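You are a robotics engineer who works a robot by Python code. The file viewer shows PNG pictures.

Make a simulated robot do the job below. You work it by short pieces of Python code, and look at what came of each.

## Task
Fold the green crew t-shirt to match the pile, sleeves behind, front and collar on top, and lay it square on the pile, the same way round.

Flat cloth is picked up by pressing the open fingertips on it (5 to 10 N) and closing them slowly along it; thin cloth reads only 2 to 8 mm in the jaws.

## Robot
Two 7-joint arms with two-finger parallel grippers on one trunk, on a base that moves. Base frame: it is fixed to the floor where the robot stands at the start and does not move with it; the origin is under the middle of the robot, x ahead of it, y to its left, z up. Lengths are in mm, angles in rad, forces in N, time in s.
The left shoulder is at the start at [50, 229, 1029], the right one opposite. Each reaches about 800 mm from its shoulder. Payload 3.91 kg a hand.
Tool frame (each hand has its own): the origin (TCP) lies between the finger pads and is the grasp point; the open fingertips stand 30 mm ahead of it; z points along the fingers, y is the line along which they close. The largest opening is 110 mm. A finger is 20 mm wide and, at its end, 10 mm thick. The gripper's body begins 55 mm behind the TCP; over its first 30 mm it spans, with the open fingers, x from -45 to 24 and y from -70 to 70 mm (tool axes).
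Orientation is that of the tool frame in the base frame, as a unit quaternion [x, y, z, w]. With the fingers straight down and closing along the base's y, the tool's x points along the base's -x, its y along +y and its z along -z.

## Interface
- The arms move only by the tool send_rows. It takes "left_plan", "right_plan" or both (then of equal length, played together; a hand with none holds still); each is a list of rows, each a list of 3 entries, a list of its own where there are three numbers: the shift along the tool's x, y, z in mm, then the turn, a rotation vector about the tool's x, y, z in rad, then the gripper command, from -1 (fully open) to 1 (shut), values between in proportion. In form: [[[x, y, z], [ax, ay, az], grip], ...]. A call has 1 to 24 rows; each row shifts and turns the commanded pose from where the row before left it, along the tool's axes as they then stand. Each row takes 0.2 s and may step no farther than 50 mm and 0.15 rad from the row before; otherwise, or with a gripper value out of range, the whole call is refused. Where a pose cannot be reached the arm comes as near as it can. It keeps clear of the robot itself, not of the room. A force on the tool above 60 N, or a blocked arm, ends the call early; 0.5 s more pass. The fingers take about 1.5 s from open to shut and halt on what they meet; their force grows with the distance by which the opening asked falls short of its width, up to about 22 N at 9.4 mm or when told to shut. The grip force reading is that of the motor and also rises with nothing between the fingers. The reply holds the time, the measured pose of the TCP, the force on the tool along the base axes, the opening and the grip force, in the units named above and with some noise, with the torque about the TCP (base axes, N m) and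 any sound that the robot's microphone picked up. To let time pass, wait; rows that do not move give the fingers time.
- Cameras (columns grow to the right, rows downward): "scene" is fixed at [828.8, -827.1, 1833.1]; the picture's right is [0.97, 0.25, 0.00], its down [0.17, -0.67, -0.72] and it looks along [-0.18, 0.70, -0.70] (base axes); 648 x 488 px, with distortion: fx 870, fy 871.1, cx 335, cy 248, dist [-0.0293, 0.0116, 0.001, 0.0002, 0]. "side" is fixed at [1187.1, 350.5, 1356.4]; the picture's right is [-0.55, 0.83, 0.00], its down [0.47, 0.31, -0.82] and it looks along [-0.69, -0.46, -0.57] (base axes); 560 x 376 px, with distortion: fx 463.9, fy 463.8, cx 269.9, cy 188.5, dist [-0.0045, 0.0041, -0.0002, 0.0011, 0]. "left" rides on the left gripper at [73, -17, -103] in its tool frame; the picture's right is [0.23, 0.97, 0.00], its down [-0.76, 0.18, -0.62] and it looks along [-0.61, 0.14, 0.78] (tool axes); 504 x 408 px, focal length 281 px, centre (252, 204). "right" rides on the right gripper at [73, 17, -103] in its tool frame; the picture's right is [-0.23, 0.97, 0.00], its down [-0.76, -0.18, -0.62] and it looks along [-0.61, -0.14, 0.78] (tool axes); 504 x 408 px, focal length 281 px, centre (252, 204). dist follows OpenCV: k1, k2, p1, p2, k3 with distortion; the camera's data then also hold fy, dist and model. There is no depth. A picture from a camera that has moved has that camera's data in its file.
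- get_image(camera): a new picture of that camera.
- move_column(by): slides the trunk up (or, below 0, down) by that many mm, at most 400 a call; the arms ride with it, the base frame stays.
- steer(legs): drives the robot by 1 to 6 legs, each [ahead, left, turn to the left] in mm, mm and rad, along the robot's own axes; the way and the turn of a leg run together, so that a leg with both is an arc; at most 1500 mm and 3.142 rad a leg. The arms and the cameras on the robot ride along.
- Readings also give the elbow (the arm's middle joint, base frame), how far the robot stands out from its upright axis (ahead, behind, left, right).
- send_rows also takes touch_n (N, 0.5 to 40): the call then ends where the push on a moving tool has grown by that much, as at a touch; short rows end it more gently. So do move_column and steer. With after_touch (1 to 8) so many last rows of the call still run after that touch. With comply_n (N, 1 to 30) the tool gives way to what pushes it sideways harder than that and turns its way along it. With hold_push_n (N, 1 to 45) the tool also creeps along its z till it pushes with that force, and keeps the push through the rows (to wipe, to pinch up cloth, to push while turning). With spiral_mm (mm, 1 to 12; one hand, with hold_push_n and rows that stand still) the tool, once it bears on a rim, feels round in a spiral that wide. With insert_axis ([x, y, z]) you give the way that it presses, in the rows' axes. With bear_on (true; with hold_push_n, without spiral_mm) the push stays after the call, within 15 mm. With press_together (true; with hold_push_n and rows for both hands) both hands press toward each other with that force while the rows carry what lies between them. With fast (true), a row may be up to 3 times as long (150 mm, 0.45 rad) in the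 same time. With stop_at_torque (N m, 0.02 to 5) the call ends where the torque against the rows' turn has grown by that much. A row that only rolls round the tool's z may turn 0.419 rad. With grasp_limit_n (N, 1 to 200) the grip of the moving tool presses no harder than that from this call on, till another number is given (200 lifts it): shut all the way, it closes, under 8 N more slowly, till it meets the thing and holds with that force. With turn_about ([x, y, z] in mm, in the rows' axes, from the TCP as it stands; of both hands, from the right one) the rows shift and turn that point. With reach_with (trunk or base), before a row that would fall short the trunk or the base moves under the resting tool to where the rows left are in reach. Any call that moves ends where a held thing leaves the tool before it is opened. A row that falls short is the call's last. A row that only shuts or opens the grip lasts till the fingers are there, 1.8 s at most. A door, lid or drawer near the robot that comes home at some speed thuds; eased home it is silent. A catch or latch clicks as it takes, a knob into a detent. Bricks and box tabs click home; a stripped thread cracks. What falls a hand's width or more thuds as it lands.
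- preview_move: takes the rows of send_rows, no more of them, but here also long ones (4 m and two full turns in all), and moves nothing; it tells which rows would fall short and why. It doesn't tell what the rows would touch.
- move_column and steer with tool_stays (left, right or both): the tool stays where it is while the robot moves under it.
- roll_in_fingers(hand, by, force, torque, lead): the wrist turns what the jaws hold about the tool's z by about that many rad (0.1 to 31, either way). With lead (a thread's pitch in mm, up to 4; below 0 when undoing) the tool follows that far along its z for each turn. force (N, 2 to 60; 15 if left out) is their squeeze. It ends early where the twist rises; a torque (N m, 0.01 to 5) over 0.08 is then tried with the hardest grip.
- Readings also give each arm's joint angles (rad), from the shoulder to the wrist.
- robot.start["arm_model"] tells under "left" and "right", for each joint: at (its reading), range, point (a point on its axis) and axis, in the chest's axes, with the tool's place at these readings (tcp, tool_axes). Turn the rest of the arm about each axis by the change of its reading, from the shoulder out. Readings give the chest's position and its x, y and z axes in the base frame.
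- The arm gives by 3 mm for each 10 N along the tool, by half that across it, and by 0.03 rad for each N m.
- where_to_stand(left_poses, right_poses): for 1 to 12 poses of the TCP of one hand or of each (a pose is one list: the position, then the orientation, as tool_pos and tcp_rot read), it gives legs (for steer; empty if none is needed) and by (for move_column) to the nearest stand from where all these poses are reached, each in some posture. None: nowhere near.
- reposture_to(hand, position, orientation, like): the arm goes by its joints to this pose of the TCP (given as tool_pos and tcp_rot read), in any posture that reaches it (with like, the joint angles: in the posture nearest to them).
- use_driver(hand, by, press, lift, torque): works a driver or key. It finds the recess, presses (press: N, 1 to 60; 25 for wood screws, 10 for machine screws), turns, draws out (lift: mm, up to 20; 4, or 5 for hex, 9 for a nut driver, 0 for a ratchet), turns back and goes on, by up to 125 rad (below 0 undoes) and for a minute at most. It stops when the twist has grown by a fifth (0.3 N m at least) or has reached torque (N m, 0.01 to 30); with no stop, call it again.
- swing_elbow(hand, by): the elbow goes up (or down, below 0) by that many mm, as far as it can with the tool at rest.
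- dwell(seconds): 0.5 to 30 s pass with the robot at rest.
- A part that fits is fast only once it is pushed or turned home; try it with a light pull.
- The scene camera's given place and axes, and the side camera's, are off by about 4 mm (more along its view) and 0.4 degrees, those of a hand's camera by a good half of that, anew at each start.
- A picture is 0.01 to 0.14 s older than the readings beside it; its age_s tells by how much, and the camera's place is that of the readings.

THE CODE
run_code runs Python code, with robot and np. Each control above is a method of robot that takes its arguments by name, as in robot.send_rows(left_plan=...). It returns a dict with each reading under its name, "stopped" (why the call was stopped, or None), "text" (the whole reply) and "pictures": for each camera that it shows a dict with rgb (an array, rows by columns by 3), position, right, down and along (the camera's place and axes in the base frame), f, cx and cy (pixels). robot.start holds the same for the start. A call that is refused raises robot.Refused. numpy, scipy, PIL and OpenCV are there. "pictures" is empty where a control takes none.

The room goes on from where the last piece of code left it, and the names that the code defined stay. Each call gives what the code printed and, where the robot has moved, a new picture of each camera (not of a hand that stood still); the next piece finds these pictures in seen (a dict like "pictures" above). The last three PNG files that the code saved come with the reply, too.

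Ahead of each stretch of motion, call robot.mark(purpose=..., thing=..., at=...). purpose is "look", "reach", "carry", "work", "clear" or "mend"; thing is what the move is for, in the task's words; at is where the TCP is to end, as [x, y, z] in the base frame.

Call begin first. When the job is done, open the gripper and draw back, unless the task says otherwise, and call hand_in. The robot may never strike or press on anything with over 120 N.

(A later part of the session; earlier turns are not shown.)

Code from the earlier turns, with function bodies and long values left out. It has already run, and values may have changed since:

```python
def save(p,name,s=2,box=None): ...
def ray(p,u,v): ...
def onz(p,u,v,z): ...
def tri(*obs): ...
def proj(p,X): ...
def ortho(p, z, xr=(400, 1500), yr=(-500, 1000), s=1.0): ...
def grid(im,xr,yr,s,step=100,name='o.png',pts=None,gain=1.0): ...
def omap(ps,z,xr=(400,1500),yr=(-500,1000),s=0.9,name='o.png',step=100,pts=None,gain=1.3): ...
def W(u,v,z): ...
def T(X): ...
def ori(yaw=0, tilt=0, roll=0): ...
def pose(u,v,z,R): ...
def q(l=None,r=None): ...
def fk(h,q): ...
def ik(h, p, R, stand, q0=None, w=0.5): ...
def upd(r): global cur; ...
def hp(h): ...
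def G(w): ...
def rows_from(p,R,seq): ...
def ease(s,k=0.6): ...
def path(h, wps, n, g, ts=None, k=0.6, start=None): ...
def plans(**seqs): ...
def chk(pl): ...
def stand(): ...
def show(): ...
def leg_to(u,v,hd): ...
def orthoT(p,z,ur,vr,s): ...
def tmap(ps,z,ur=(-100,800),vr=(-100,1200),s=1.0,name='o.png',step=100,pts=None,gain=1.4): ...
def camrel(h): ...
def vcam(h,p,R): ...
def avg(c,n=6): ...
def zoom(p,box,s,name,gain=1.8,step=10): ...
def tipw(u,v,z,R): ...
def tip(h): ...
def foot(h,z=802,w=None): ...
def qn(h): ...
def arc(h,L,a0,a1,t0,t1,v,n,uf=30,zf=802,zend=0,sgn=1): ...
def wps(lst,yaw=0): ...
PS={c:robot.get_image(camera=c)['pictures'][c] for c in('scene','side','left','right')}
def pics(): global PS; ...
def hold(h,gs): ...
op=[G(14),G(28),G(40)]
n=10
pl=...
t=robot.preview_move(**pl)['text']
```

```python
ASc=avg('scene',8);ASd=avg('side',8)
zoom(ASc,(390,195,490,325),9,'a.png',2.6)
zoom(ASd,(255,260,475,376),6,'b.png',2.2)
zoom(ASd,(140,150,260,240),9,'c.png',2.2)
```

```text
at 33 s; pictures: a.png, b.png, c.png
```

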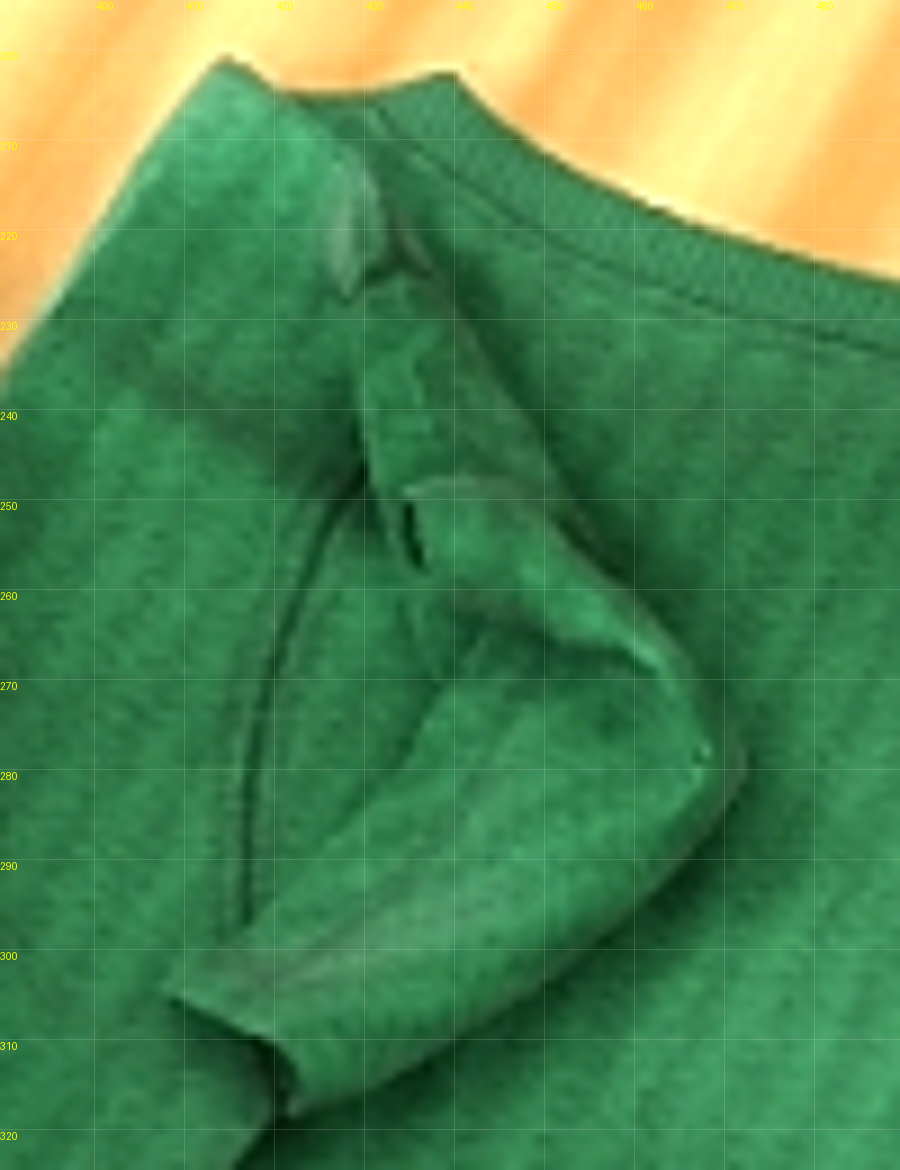

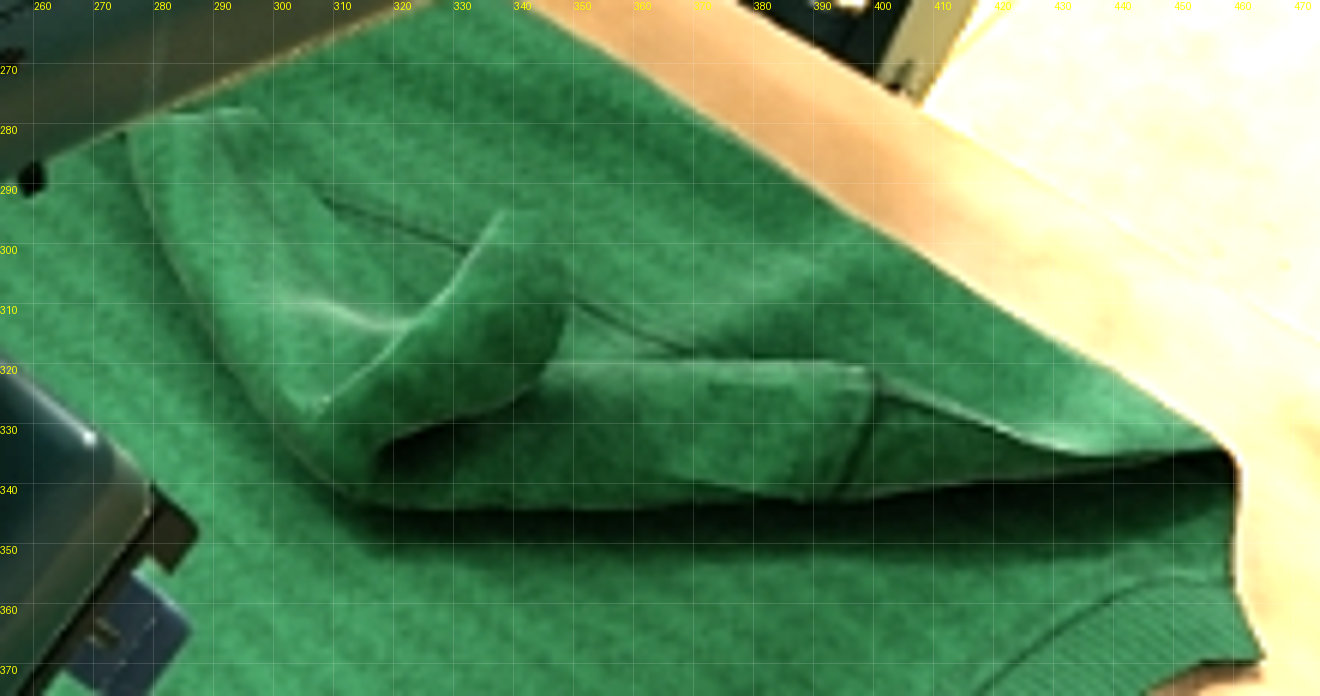

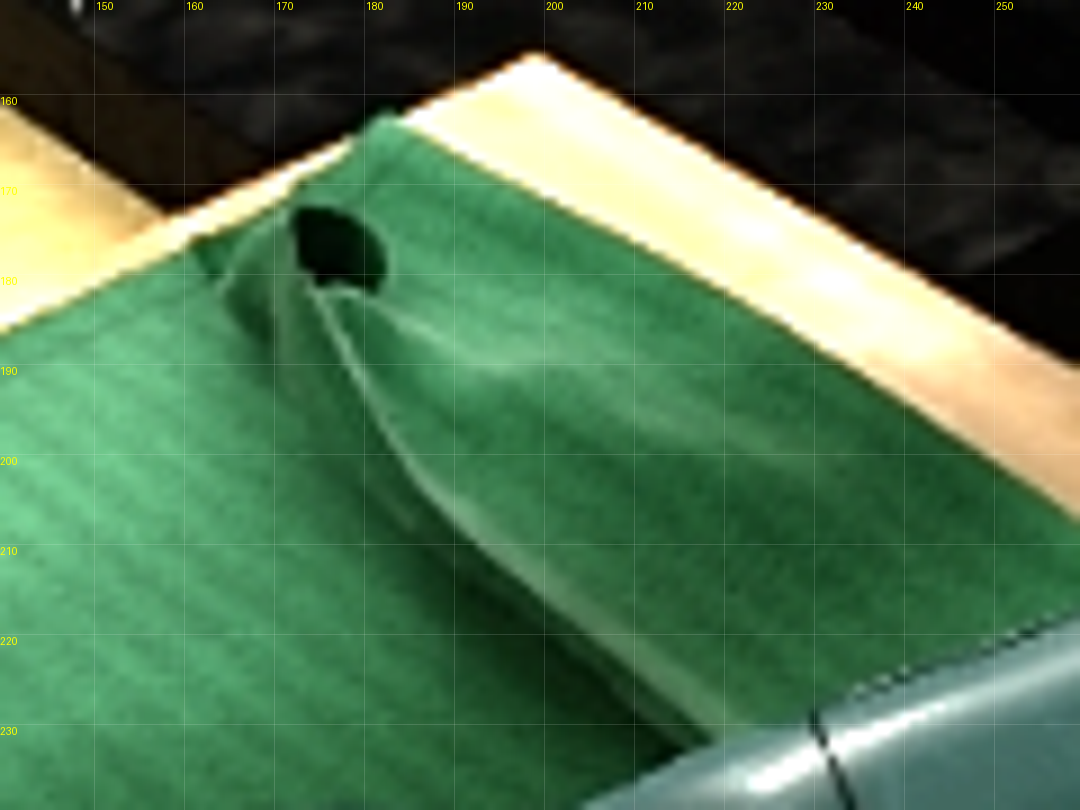

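```python
for n,a,b in(('tip',(434.5,249.5),(338,294.5)),('lowcorner',(408,305),(296.5,278)),('seam top',(428.5,227),(400,321)),('nose',(467.5,279),(306,330)),('collar',(439,202.5),(465,369)),('fold corner',(414.5,201),(459,335)),('armpit',(422,318),(275,282)),('seam on flap',(417,295),(309,293.5)),('seam flap2',(429,247),(370,319))):
    X,e=tri((ASc,*a),(ASd,*b));print(n,T(X),e)
for z in(815,825,835,845): print(z,[T(onz(ASd,*a,z))[:2].tolist() for a in((172,173),(182,181),(174,181),(164,181),(186,203),(183,162))])
```

```text
tip [151.6 530.8 857.6] [6.9, 6.9]
lowcorner [142.5 440.2 816.1] [3.1, 3.1]
seam top [110.8 609.6 828.5] [3.1, 3.1]
nose [212.6 523.6 825.6] [5.3, 5.3]
collar [ 96.  706.8 800.9] [3.6, 3.6]
fold corner [ 59.6 677.5 813.3] [4.0, 4.0]
armpit [173.3 422.8 817.5] [3.8, 3.8]
seam on flap [146.5 472.  808.6] [4.3, 4.3]
seam flap2 [127.7 573.2 818.2] [4.9, 4.9]
815 [[102.2, 36.8], [105.7, 77.9], [117.7, 65.9], [132.6, 50.8], [147.3, 147.7], [57.6, 16.2]]
825 [[110.5, 50.6], [114.0, 91.0], [125.7, 79.2], [140.4, 64.4], [154.9, 159.5], [66.8, 30.4]]
835 [[118.9, 64.5], [122.3, 104.0], [133.8, 92.5], [148.2, 78.0], [162.4, 171.3], [76.0, 44.7]]
845 [[127.3, 78.3], [130.6, 117.1], [141.9, 105.8], [156.0, 91.6], [169.9, 183.1], [85.2, 58.9]]
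at 33 s; pictures: none, as the robot has not moved
```

```python
robot.mark(purpose='mend',thing='curled near sleeve and hem corner of the green crew t-shirt',at=list(map(float,W(152,533,915))))
n=8
pl=plans(left=path('left',wps([(225,538,895,-12),(152,533,886,3)]),n,G(42),k=0.7),
         right=path('right',wps([(170,60,885,-18),(115,60,868,-8)]),n,G(42),k=0.7))
chk(pl);t=robot.preview_move(**pl)['text'];print(t)
if 'every row' in t:
    r=upd(robot.send_rows(**pl));show()
    AL=avg('left',5);AR=avg('right',5)
    zoom(AL,(60,20,460,260),3,'a.png',2.6,20)
    zoom(AR,(130,40,460,260),4,'b.png',2.0,20)
```

```text
left_plan 8 max step 31.0 0.095
right_plan 8 max step 22.5 0.068
every row is in reach
t 34.9 stand (np.float64(-180.4), np.float64(287.0), np.float64(-0.4), 1028.6) stopped None
left tcp [149.8 532.4 916.8] tip [151.2 532.1 886.8] w 42.9 gf 0.1 F [-0.2, 0.0, -0.1] elbow [ -17.3  788.4 1124. ] q [2.349, 1.134, -2.128, 2.314, -1.274, 1.463, -2.063]
right tcp [119.8  60.6 898.5] tip [115.7  60.6 868.8] w 42.9 gf 0.0 F [0.2, -0.1, -0.5] elbow [   7.5 -204.4 1120.1] q [2.206, 1.059, -2.049, 2.311, -1.166, 1.496, -1.997]
at 35 s; pictures: scene, right, left, side, a.png, b.png
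```

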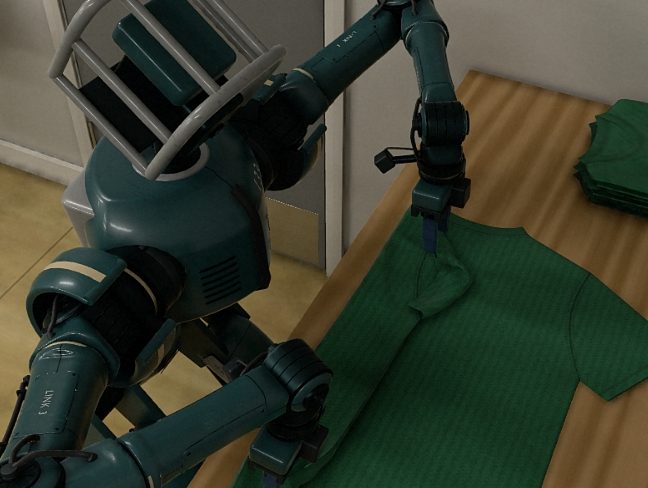

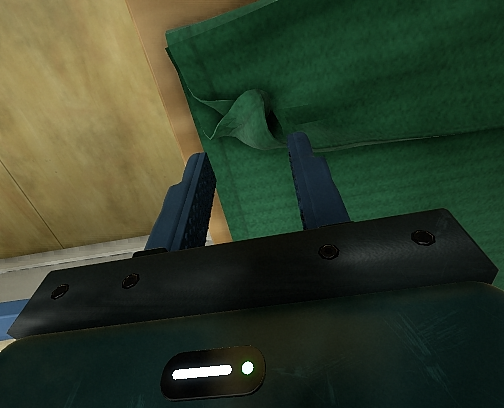

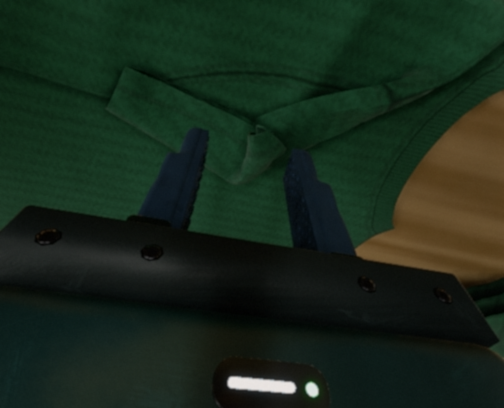

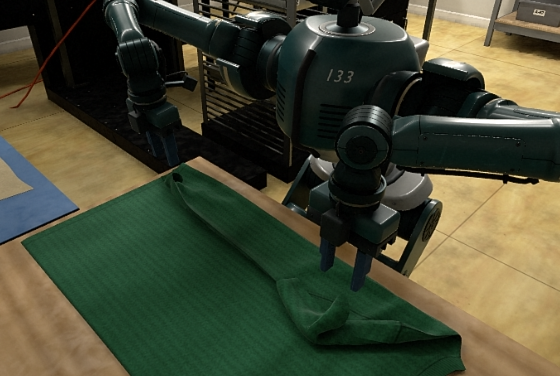

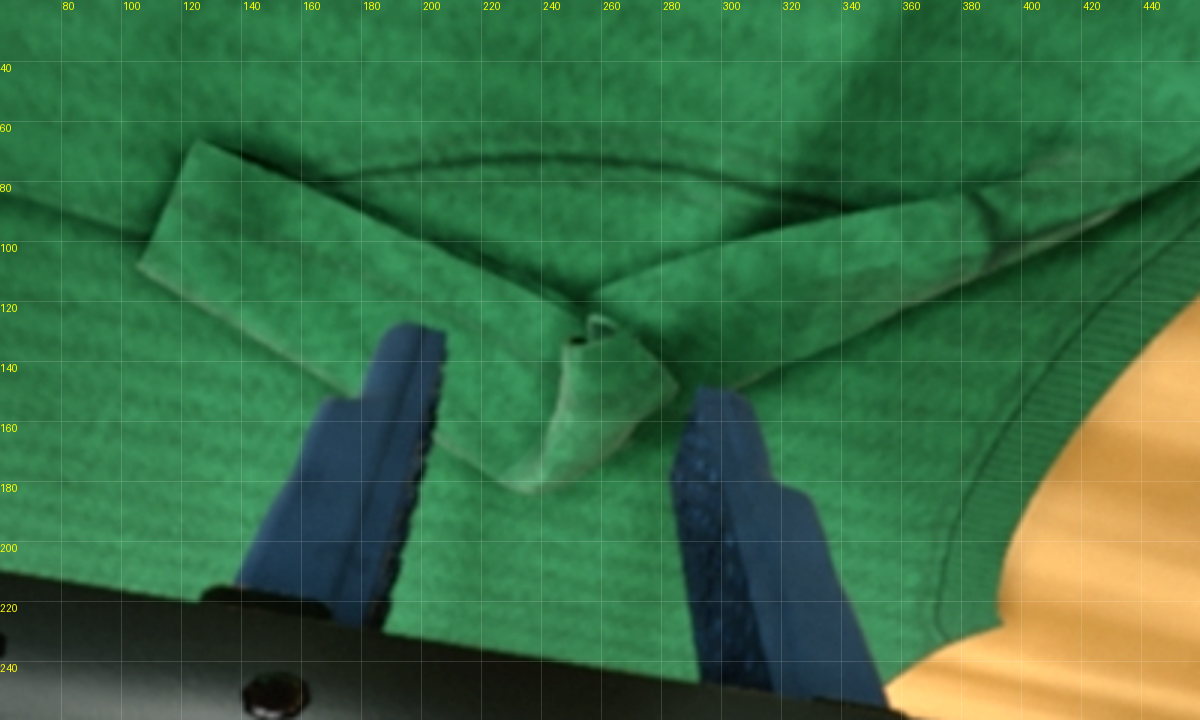

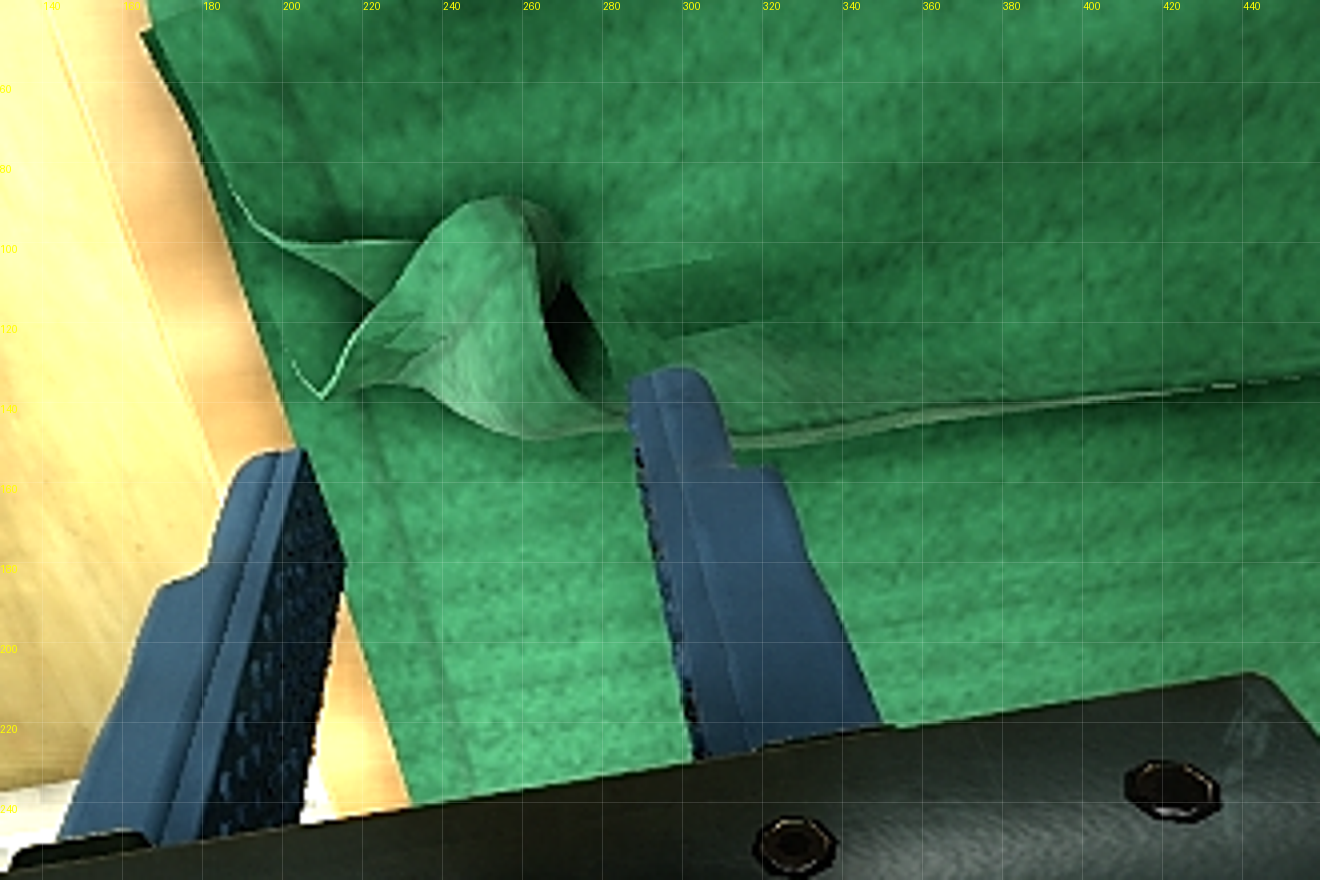

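```python
for n,obs in dict(tipS=((AL,256,125),(ASc,434.5,249.5)),tipD=((AL,256,125),(ASd,338,294.5)),tip2=((AL,248,134),(ASd,338,294.5)),tip2s=((AL,248,134),(ASc,436,257)),bulge=((AL,285,148),(ASd,347,318)),nose=((AL,236,182),(ASc,467.5,279)),lowc=((AL,126,66),(ASc,408,305)),seam=((AL,384,85),(ASc,428.5,227)),
    hemtop=((AR,255,89),(ASd,176,172.5)),hemcorner=((AR,209,139),(ASd,164,181)),hemfold=((AR,165,30),(ASd,183,162)),hem3=((AR,200,100),(ASd,172,170))).items():
    X,e=tri(*obs);print(n,T(X),e)
for z in (810,820,830): print(z,[T(onz(AR,*a,z))[:2].tolist() for a in((255,89),(209,139),(200,100),(260,148),(310,150),(440,134),(165,30))])
```

```text
tipS [144.8 534.2 858.7] [0.8, 0.8]
tipD [151.1 530.6 848.5] [4.8, 4.8]
tip2 [155.1 529.5 852. ] [1.6, 1.6]
tip2s [152.7 529.6 851.3] [2.3, 2.3]
bulge [168.  558.3 836.3] [2.5, 2.5]
nose [209.3 530.3 826.2] [3.4, 3.4]
lowc [141.2 443.6 816. ] [2.1, 2.1]
seam [110.5 606.  835.5] [0.9, 0.9]
hemtop [ 96.   62.3 824.4] [10.2, 10.2]
hemcorner [118.6  24.4 796.5] [1.1, 1.1]
hemfold [ 50.4  17.8 812.5] [7.0, 7.0]
hem3 [ 91.   27.2 812.7] [4.0, 4.0]
810 [[89.7, 67.6], [115.7, 27.1], [88.3, 29.4], [130.5, 62.2], [139.9, 98.0], [147.8, 188.8], [44.6, 21.4]]
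820 [[88.3, 68.2], [113.0, 29.7], [86.9, 31.8], [127.0, 63.0], [136.0, 97.1], [143.4, 183.3], [45.5, 24.2]]
830 [[86.9, 68.7], [110.3, 32.3], [85.6, 34.3], [123.6, 63.9], [132.1, 96.1], [139.1, 177.8], [46.3, 27.1]]
at 35 s; pictures: none, as the robot has not moved
```

```python
robot.mark(purpose='mend',thing='curled near sleeve of the green crew t-shirt',at=list(map(float,W(152,534,871))))
sl=path('left',wps([(153,534,841,3)]),4,G(40),k=0.7)
sl+=[(sl[-1][0],sl[-1][1],g) for g in (G(25),G(10),1.0,1.0)]
sr=path('right',wps([(88,62,862,-18),(66,62,846,-26)]),8,list(np.linspace(G(38),G(12),8)),k=0.7)
pl=plans(left=sl,right=sr)
chk(pl);t=robot.preview_move(**pl)['text'];print(t)
if 'every row' in t:
    r=upd(robot.send_rows(**pl));show();pics()
    zoom(PS['left'],(60,20,460,260),3,'a.png',2.6,20)
    zoom(PS['side'],(255,230,475,376),5,'b.png',2.2)
```

```text
left_plan 8 max step 14.8 0.003
right_plan 8 max step 8.2 0.058
every row is in reach
t 36.9 stand (np.float64(-180.4), np.float64(287.0), np.float64(-0.4), 1028.9) stopped None
left tcp [151.3 534.6 870.7] tip [152.9 534.8 840.7] w 0.0 gf 16.1 F [0.0, 0.0, -0.2] elbow [  -8.3  789.2 1108.8] q [2.236, 1.138, -2.182, 2.346, -1.431, 1.377, -2.021]
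right tcp [ 78.9  61.7 872.5] tip [ 65.7  61.7 845.5] w 11.8 gf 0.0 F [-0.1, 0.0, 0.1] elbow [  25.9 -198.7 1109.2] q [2.098, 1.021, -2.114, 2.269, -1.0, 1.536, -2.046]
at 37 s; pictures: scene, right, left, side, a.png, b.png
```

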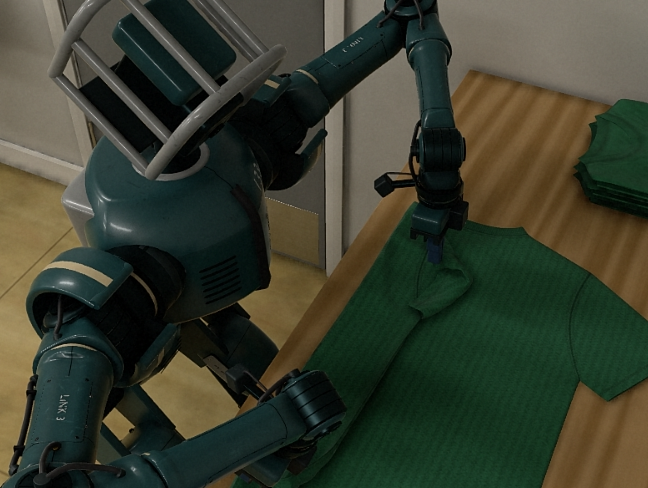

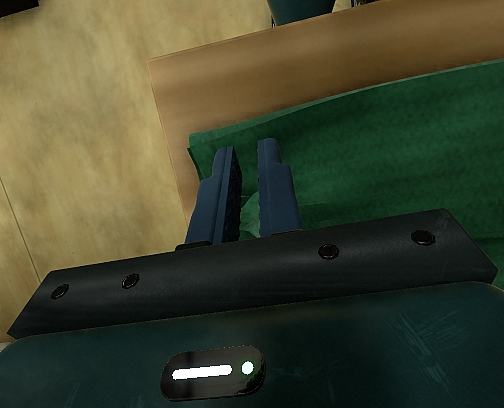

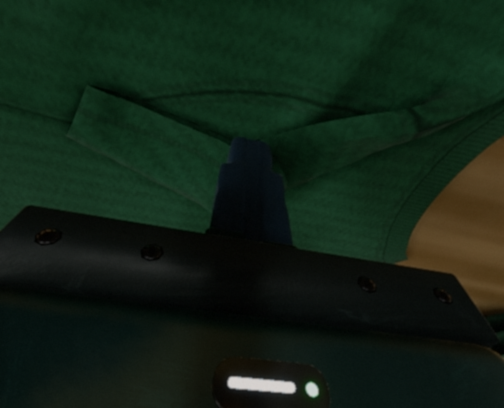

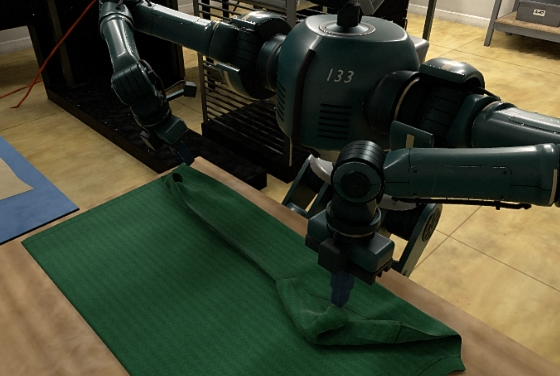

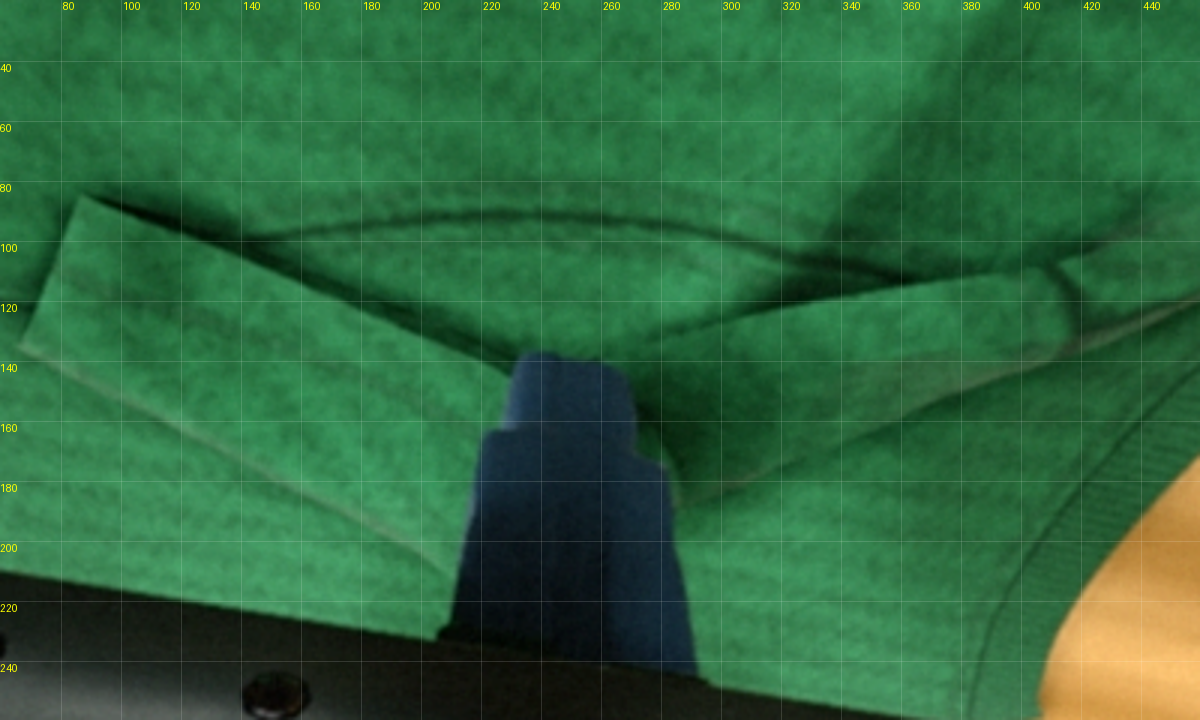

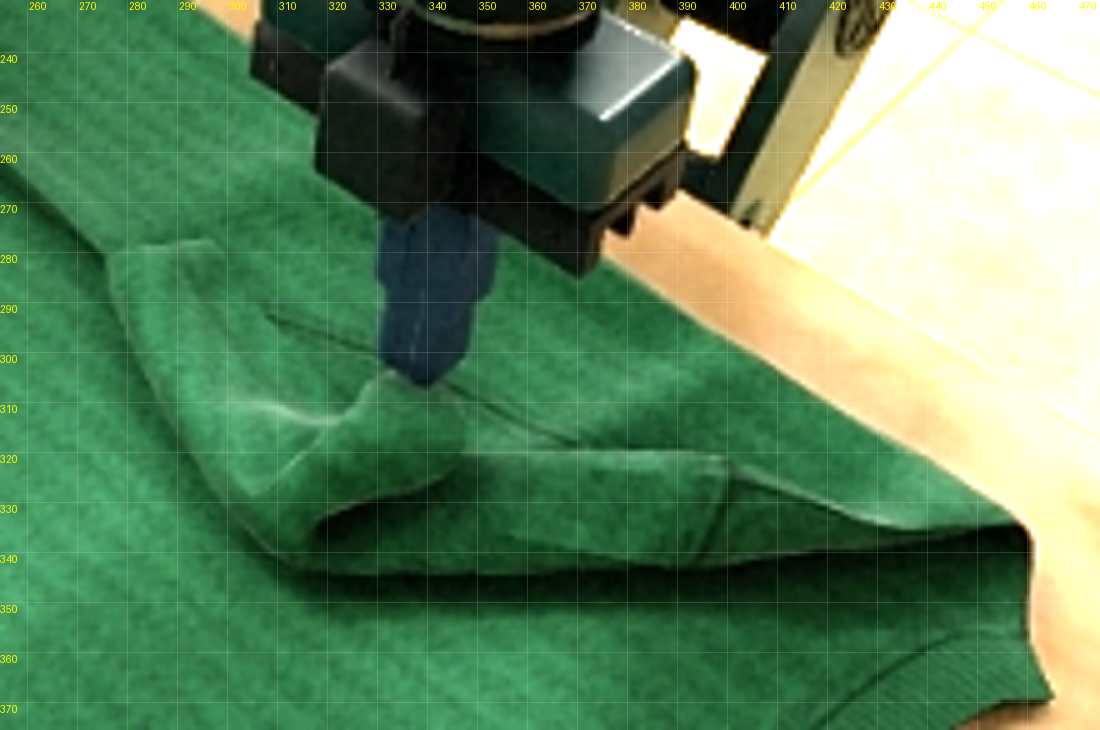

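```python
ASc=avg('scene',8);ASd=avg('side',8)
zoom(ASc,(400,225,485,320),10,'a.png',3.0)
zoom(ASd,(295,270,375,350),12,'b.png',2.6)
print(proj(ASc,W(*tip('left'))),proj(ASd,W(*tip('left'))))
```

```text
[[ 437.96154074  259.05413397 1407.4423994 ]] [[342.26315154 301.43993324 673.0149229 ]]
at 37 s; pictures: a.png, b.png
```

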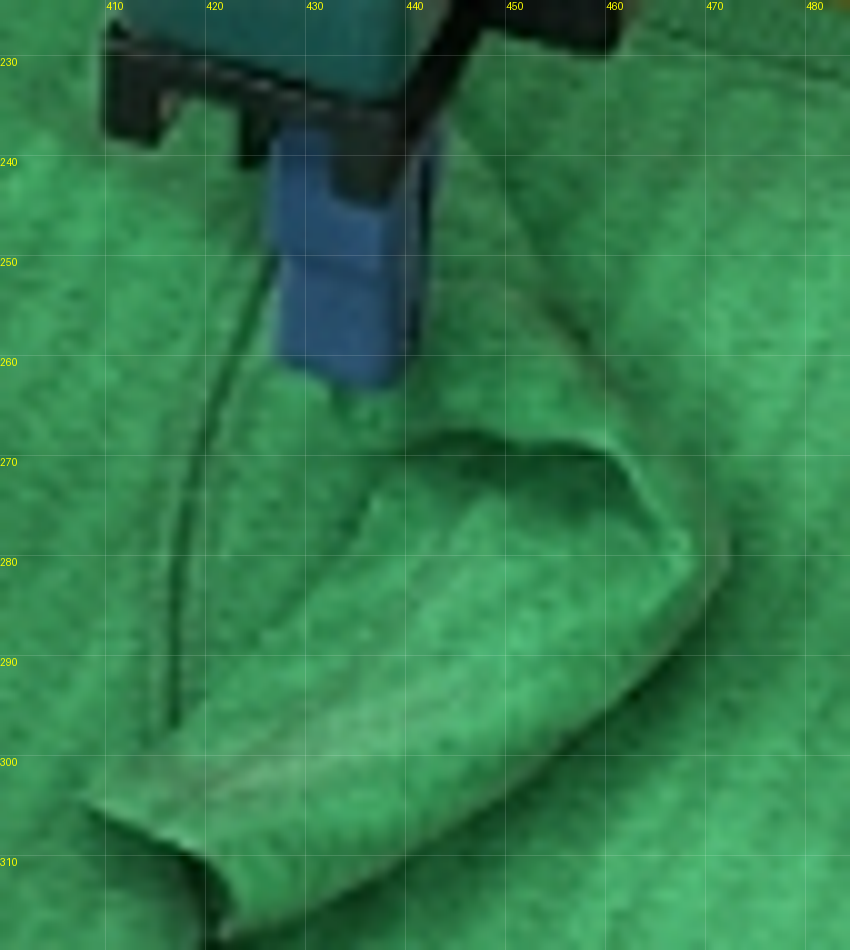

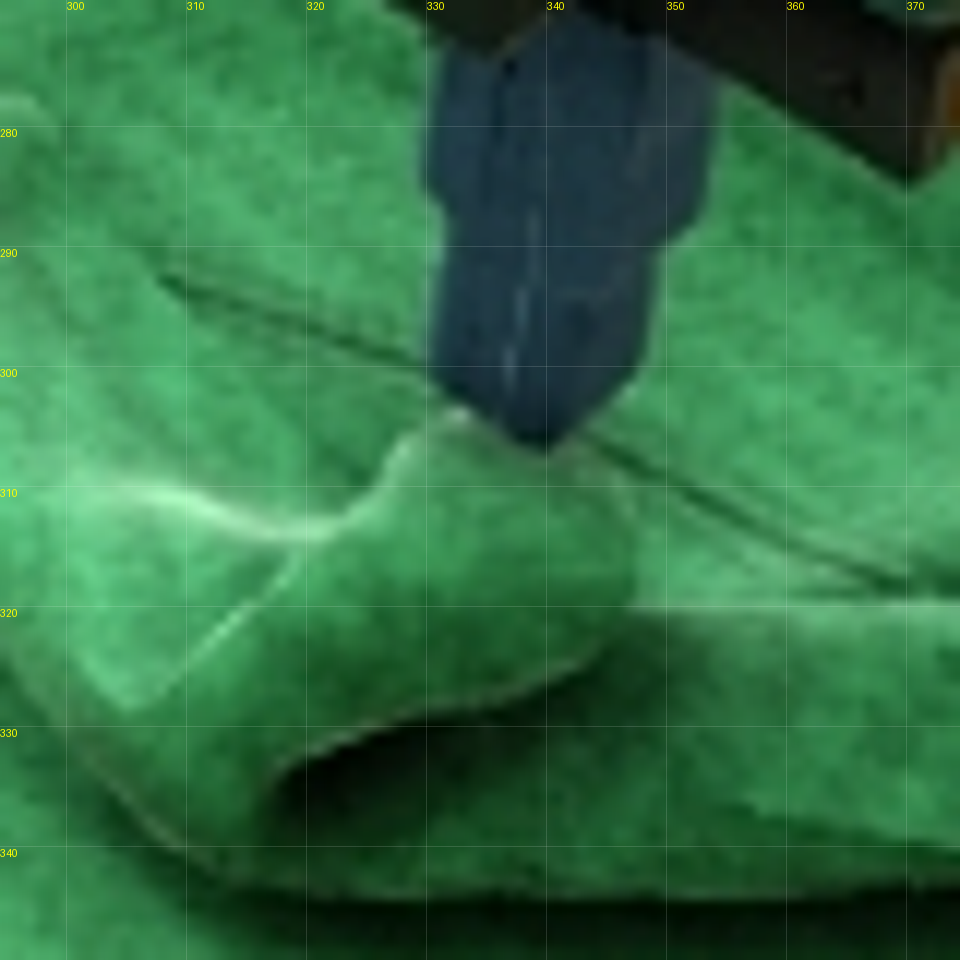

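```python
robot.mark(purpose='mend',thing='curled near sleeve of the green crew t-shirt',at=list(map(float,W(162,539,856))))
sl=hold('left',[G(25),G(46),G(46)])
sl+=path('left',wps([(164,539,826,3)]),3,G(46),k=0.7)
sl+=[(sl[-1][0],sl[-1][1],g) for g in (G(34),G(22),G(10),1.0,1.0)]
pl=plans(left=sl)
chk(pl);t=robot.preview_move(**pl)['text'];print(t)
if 'every row' in t:
    r=upd(robot.send_rows(**pl));show();pics()
    zoom(PS['left'],(60,20,460,260),3,'a.png',2.6,20)
    zoom(PS['side'],(255,230,475,376),5,'b.png',2.2)
```

```text
left_plan 11 max step 8.6 0.004
every row is in reach
t 42.0 stand (np.float64(-180.4), np.float64(287.0), np.float64(-0.4), 1028.9) stopped None
left tcp [162.6 539.6 856.2] tip [164.1 539.5 826.2] w 4.2 gf 21.8 F [-0.3, 0.1, 0.0] elbow [  -4.3  789.9 1103.1] q [2.19, 1.138, -2.197, 2.304, -1.463, 1.342, -2.058]
right tcp [ 79.1  61.6 872.7] tip [ 65.9  61.7 845.7] w 11.8 gf 0.1 F [0.0, -0.2, -0.1] elbow [  25.9 -198.7 1109.2] q [2.098, 1.021, -2.112, 2.269, -1.0, 1.536, -2.046]
at 42 s; pictures: scene, left, side, a.png, b.png
```

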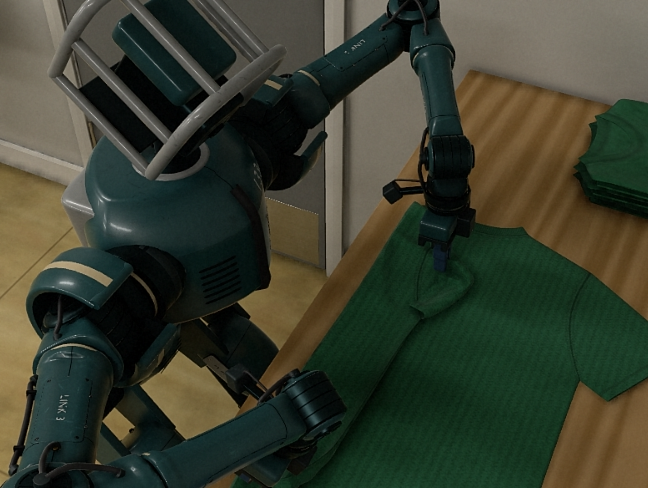

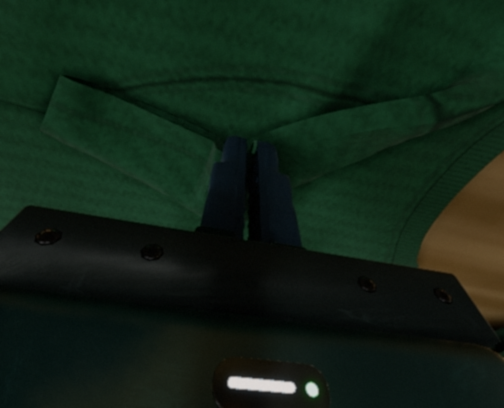

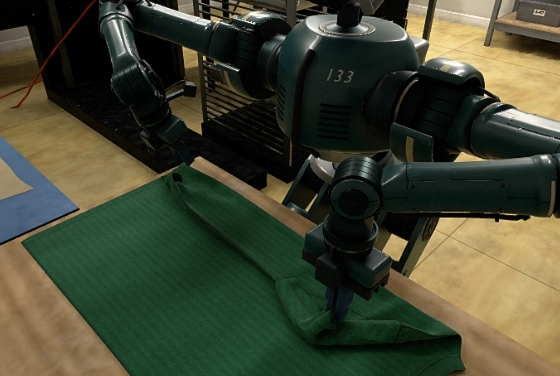

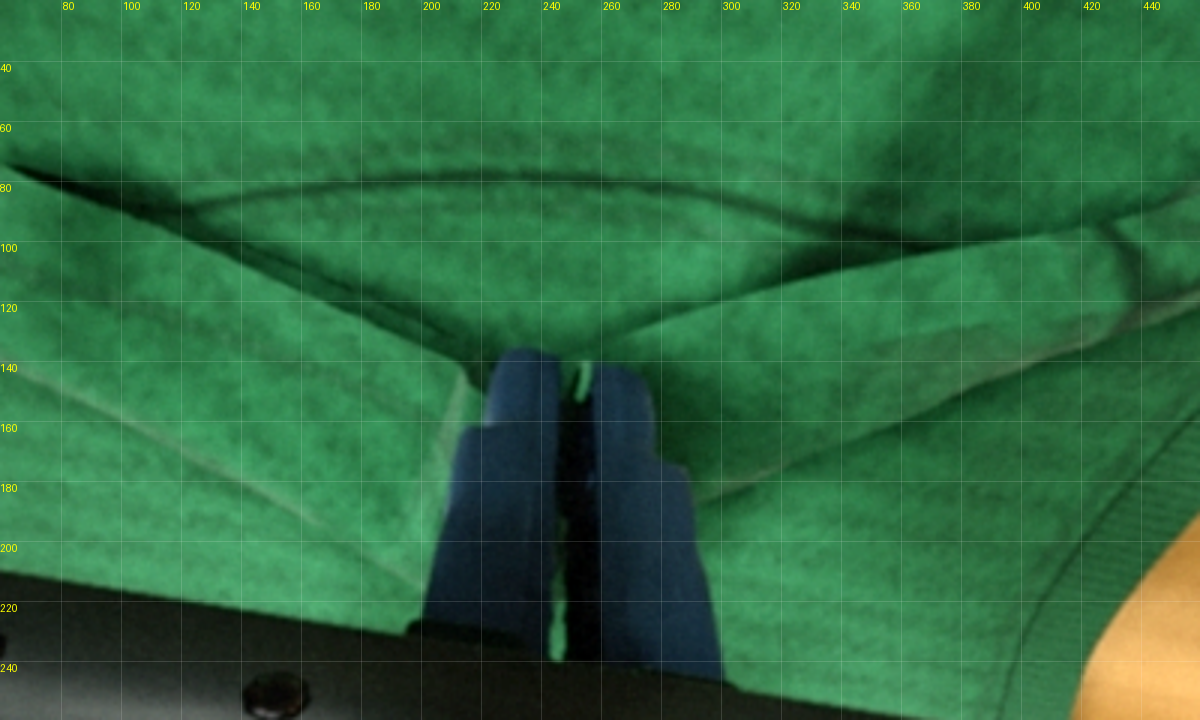

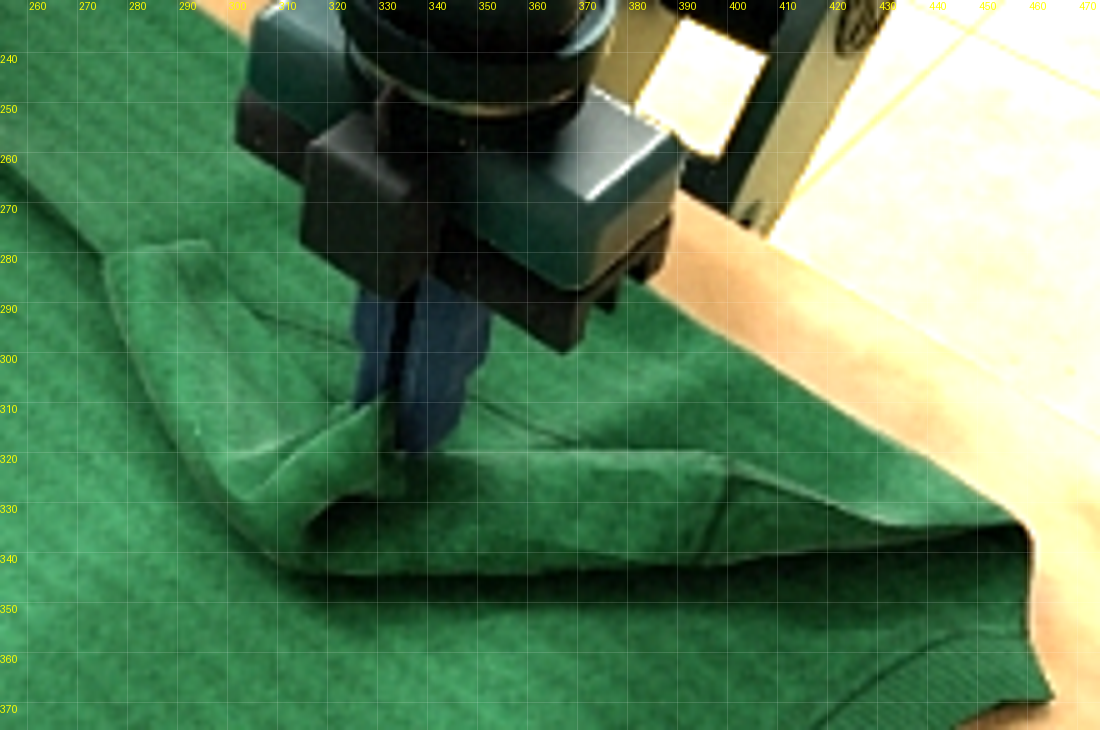

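```python
robot.mark(purpose='mend',thing='curled near sleeve of the green crew t-shirt',at=list(map(float,W(72,540,1028))))
sl=path('left',wps([(160,540,890,-12),(115,540,965,-27),(52,540,1005,-38)]),11,1.0,k=0.7)
pl=plans(left=sl)
chk(pl);t=robot.preview_move(**pl)['text'];print(t)
if 'every row' in t:
    r=upd(robot.send_rows(**pl));show();pics()
    zoom(PS['scene'],(300,120,520,400),4,'a.png',2.2,20)
    zoom(PS['side'],(230,150,490,376),5,'b.png',2.0,20)
    tmap([PS['left']],806,ur=(-50,250),vr=(250,800),s=2.3,name='c.png',step=25,gain=2)
```

```text
left_plan 11 max step 29.3 0.09
every row is in reach
t 44.6 stand (np.float64(-180.4), np.float64(287.0), np.float64(-0.4), 1028.0) stopped None
left tcp [  69.7  539.5 1028.9] tip [  51.4  539.7 1005.2] w 4.2 gf 21.1 F [-0.3, 0.1, -0.2] elbow [  -4.4  769.7 1152.9] q [2.409, 1.021, -2.039, 2.049, -0.518, 1.99, -2.061]
right tcp [ 79.1  61.5 872.8] tip [ 66.   61.6 845.8] w 11.8 gf 0.1 F [-0.2, 0.0, -0.1] elbow [  24.8 -198.8 1107.9] q [2.101, 1.023, -2.112, 2.269, -0.997, 1.539, -2.046]
at 45 s; pictures: scene, left, side, a.png, b.png, c.png
```

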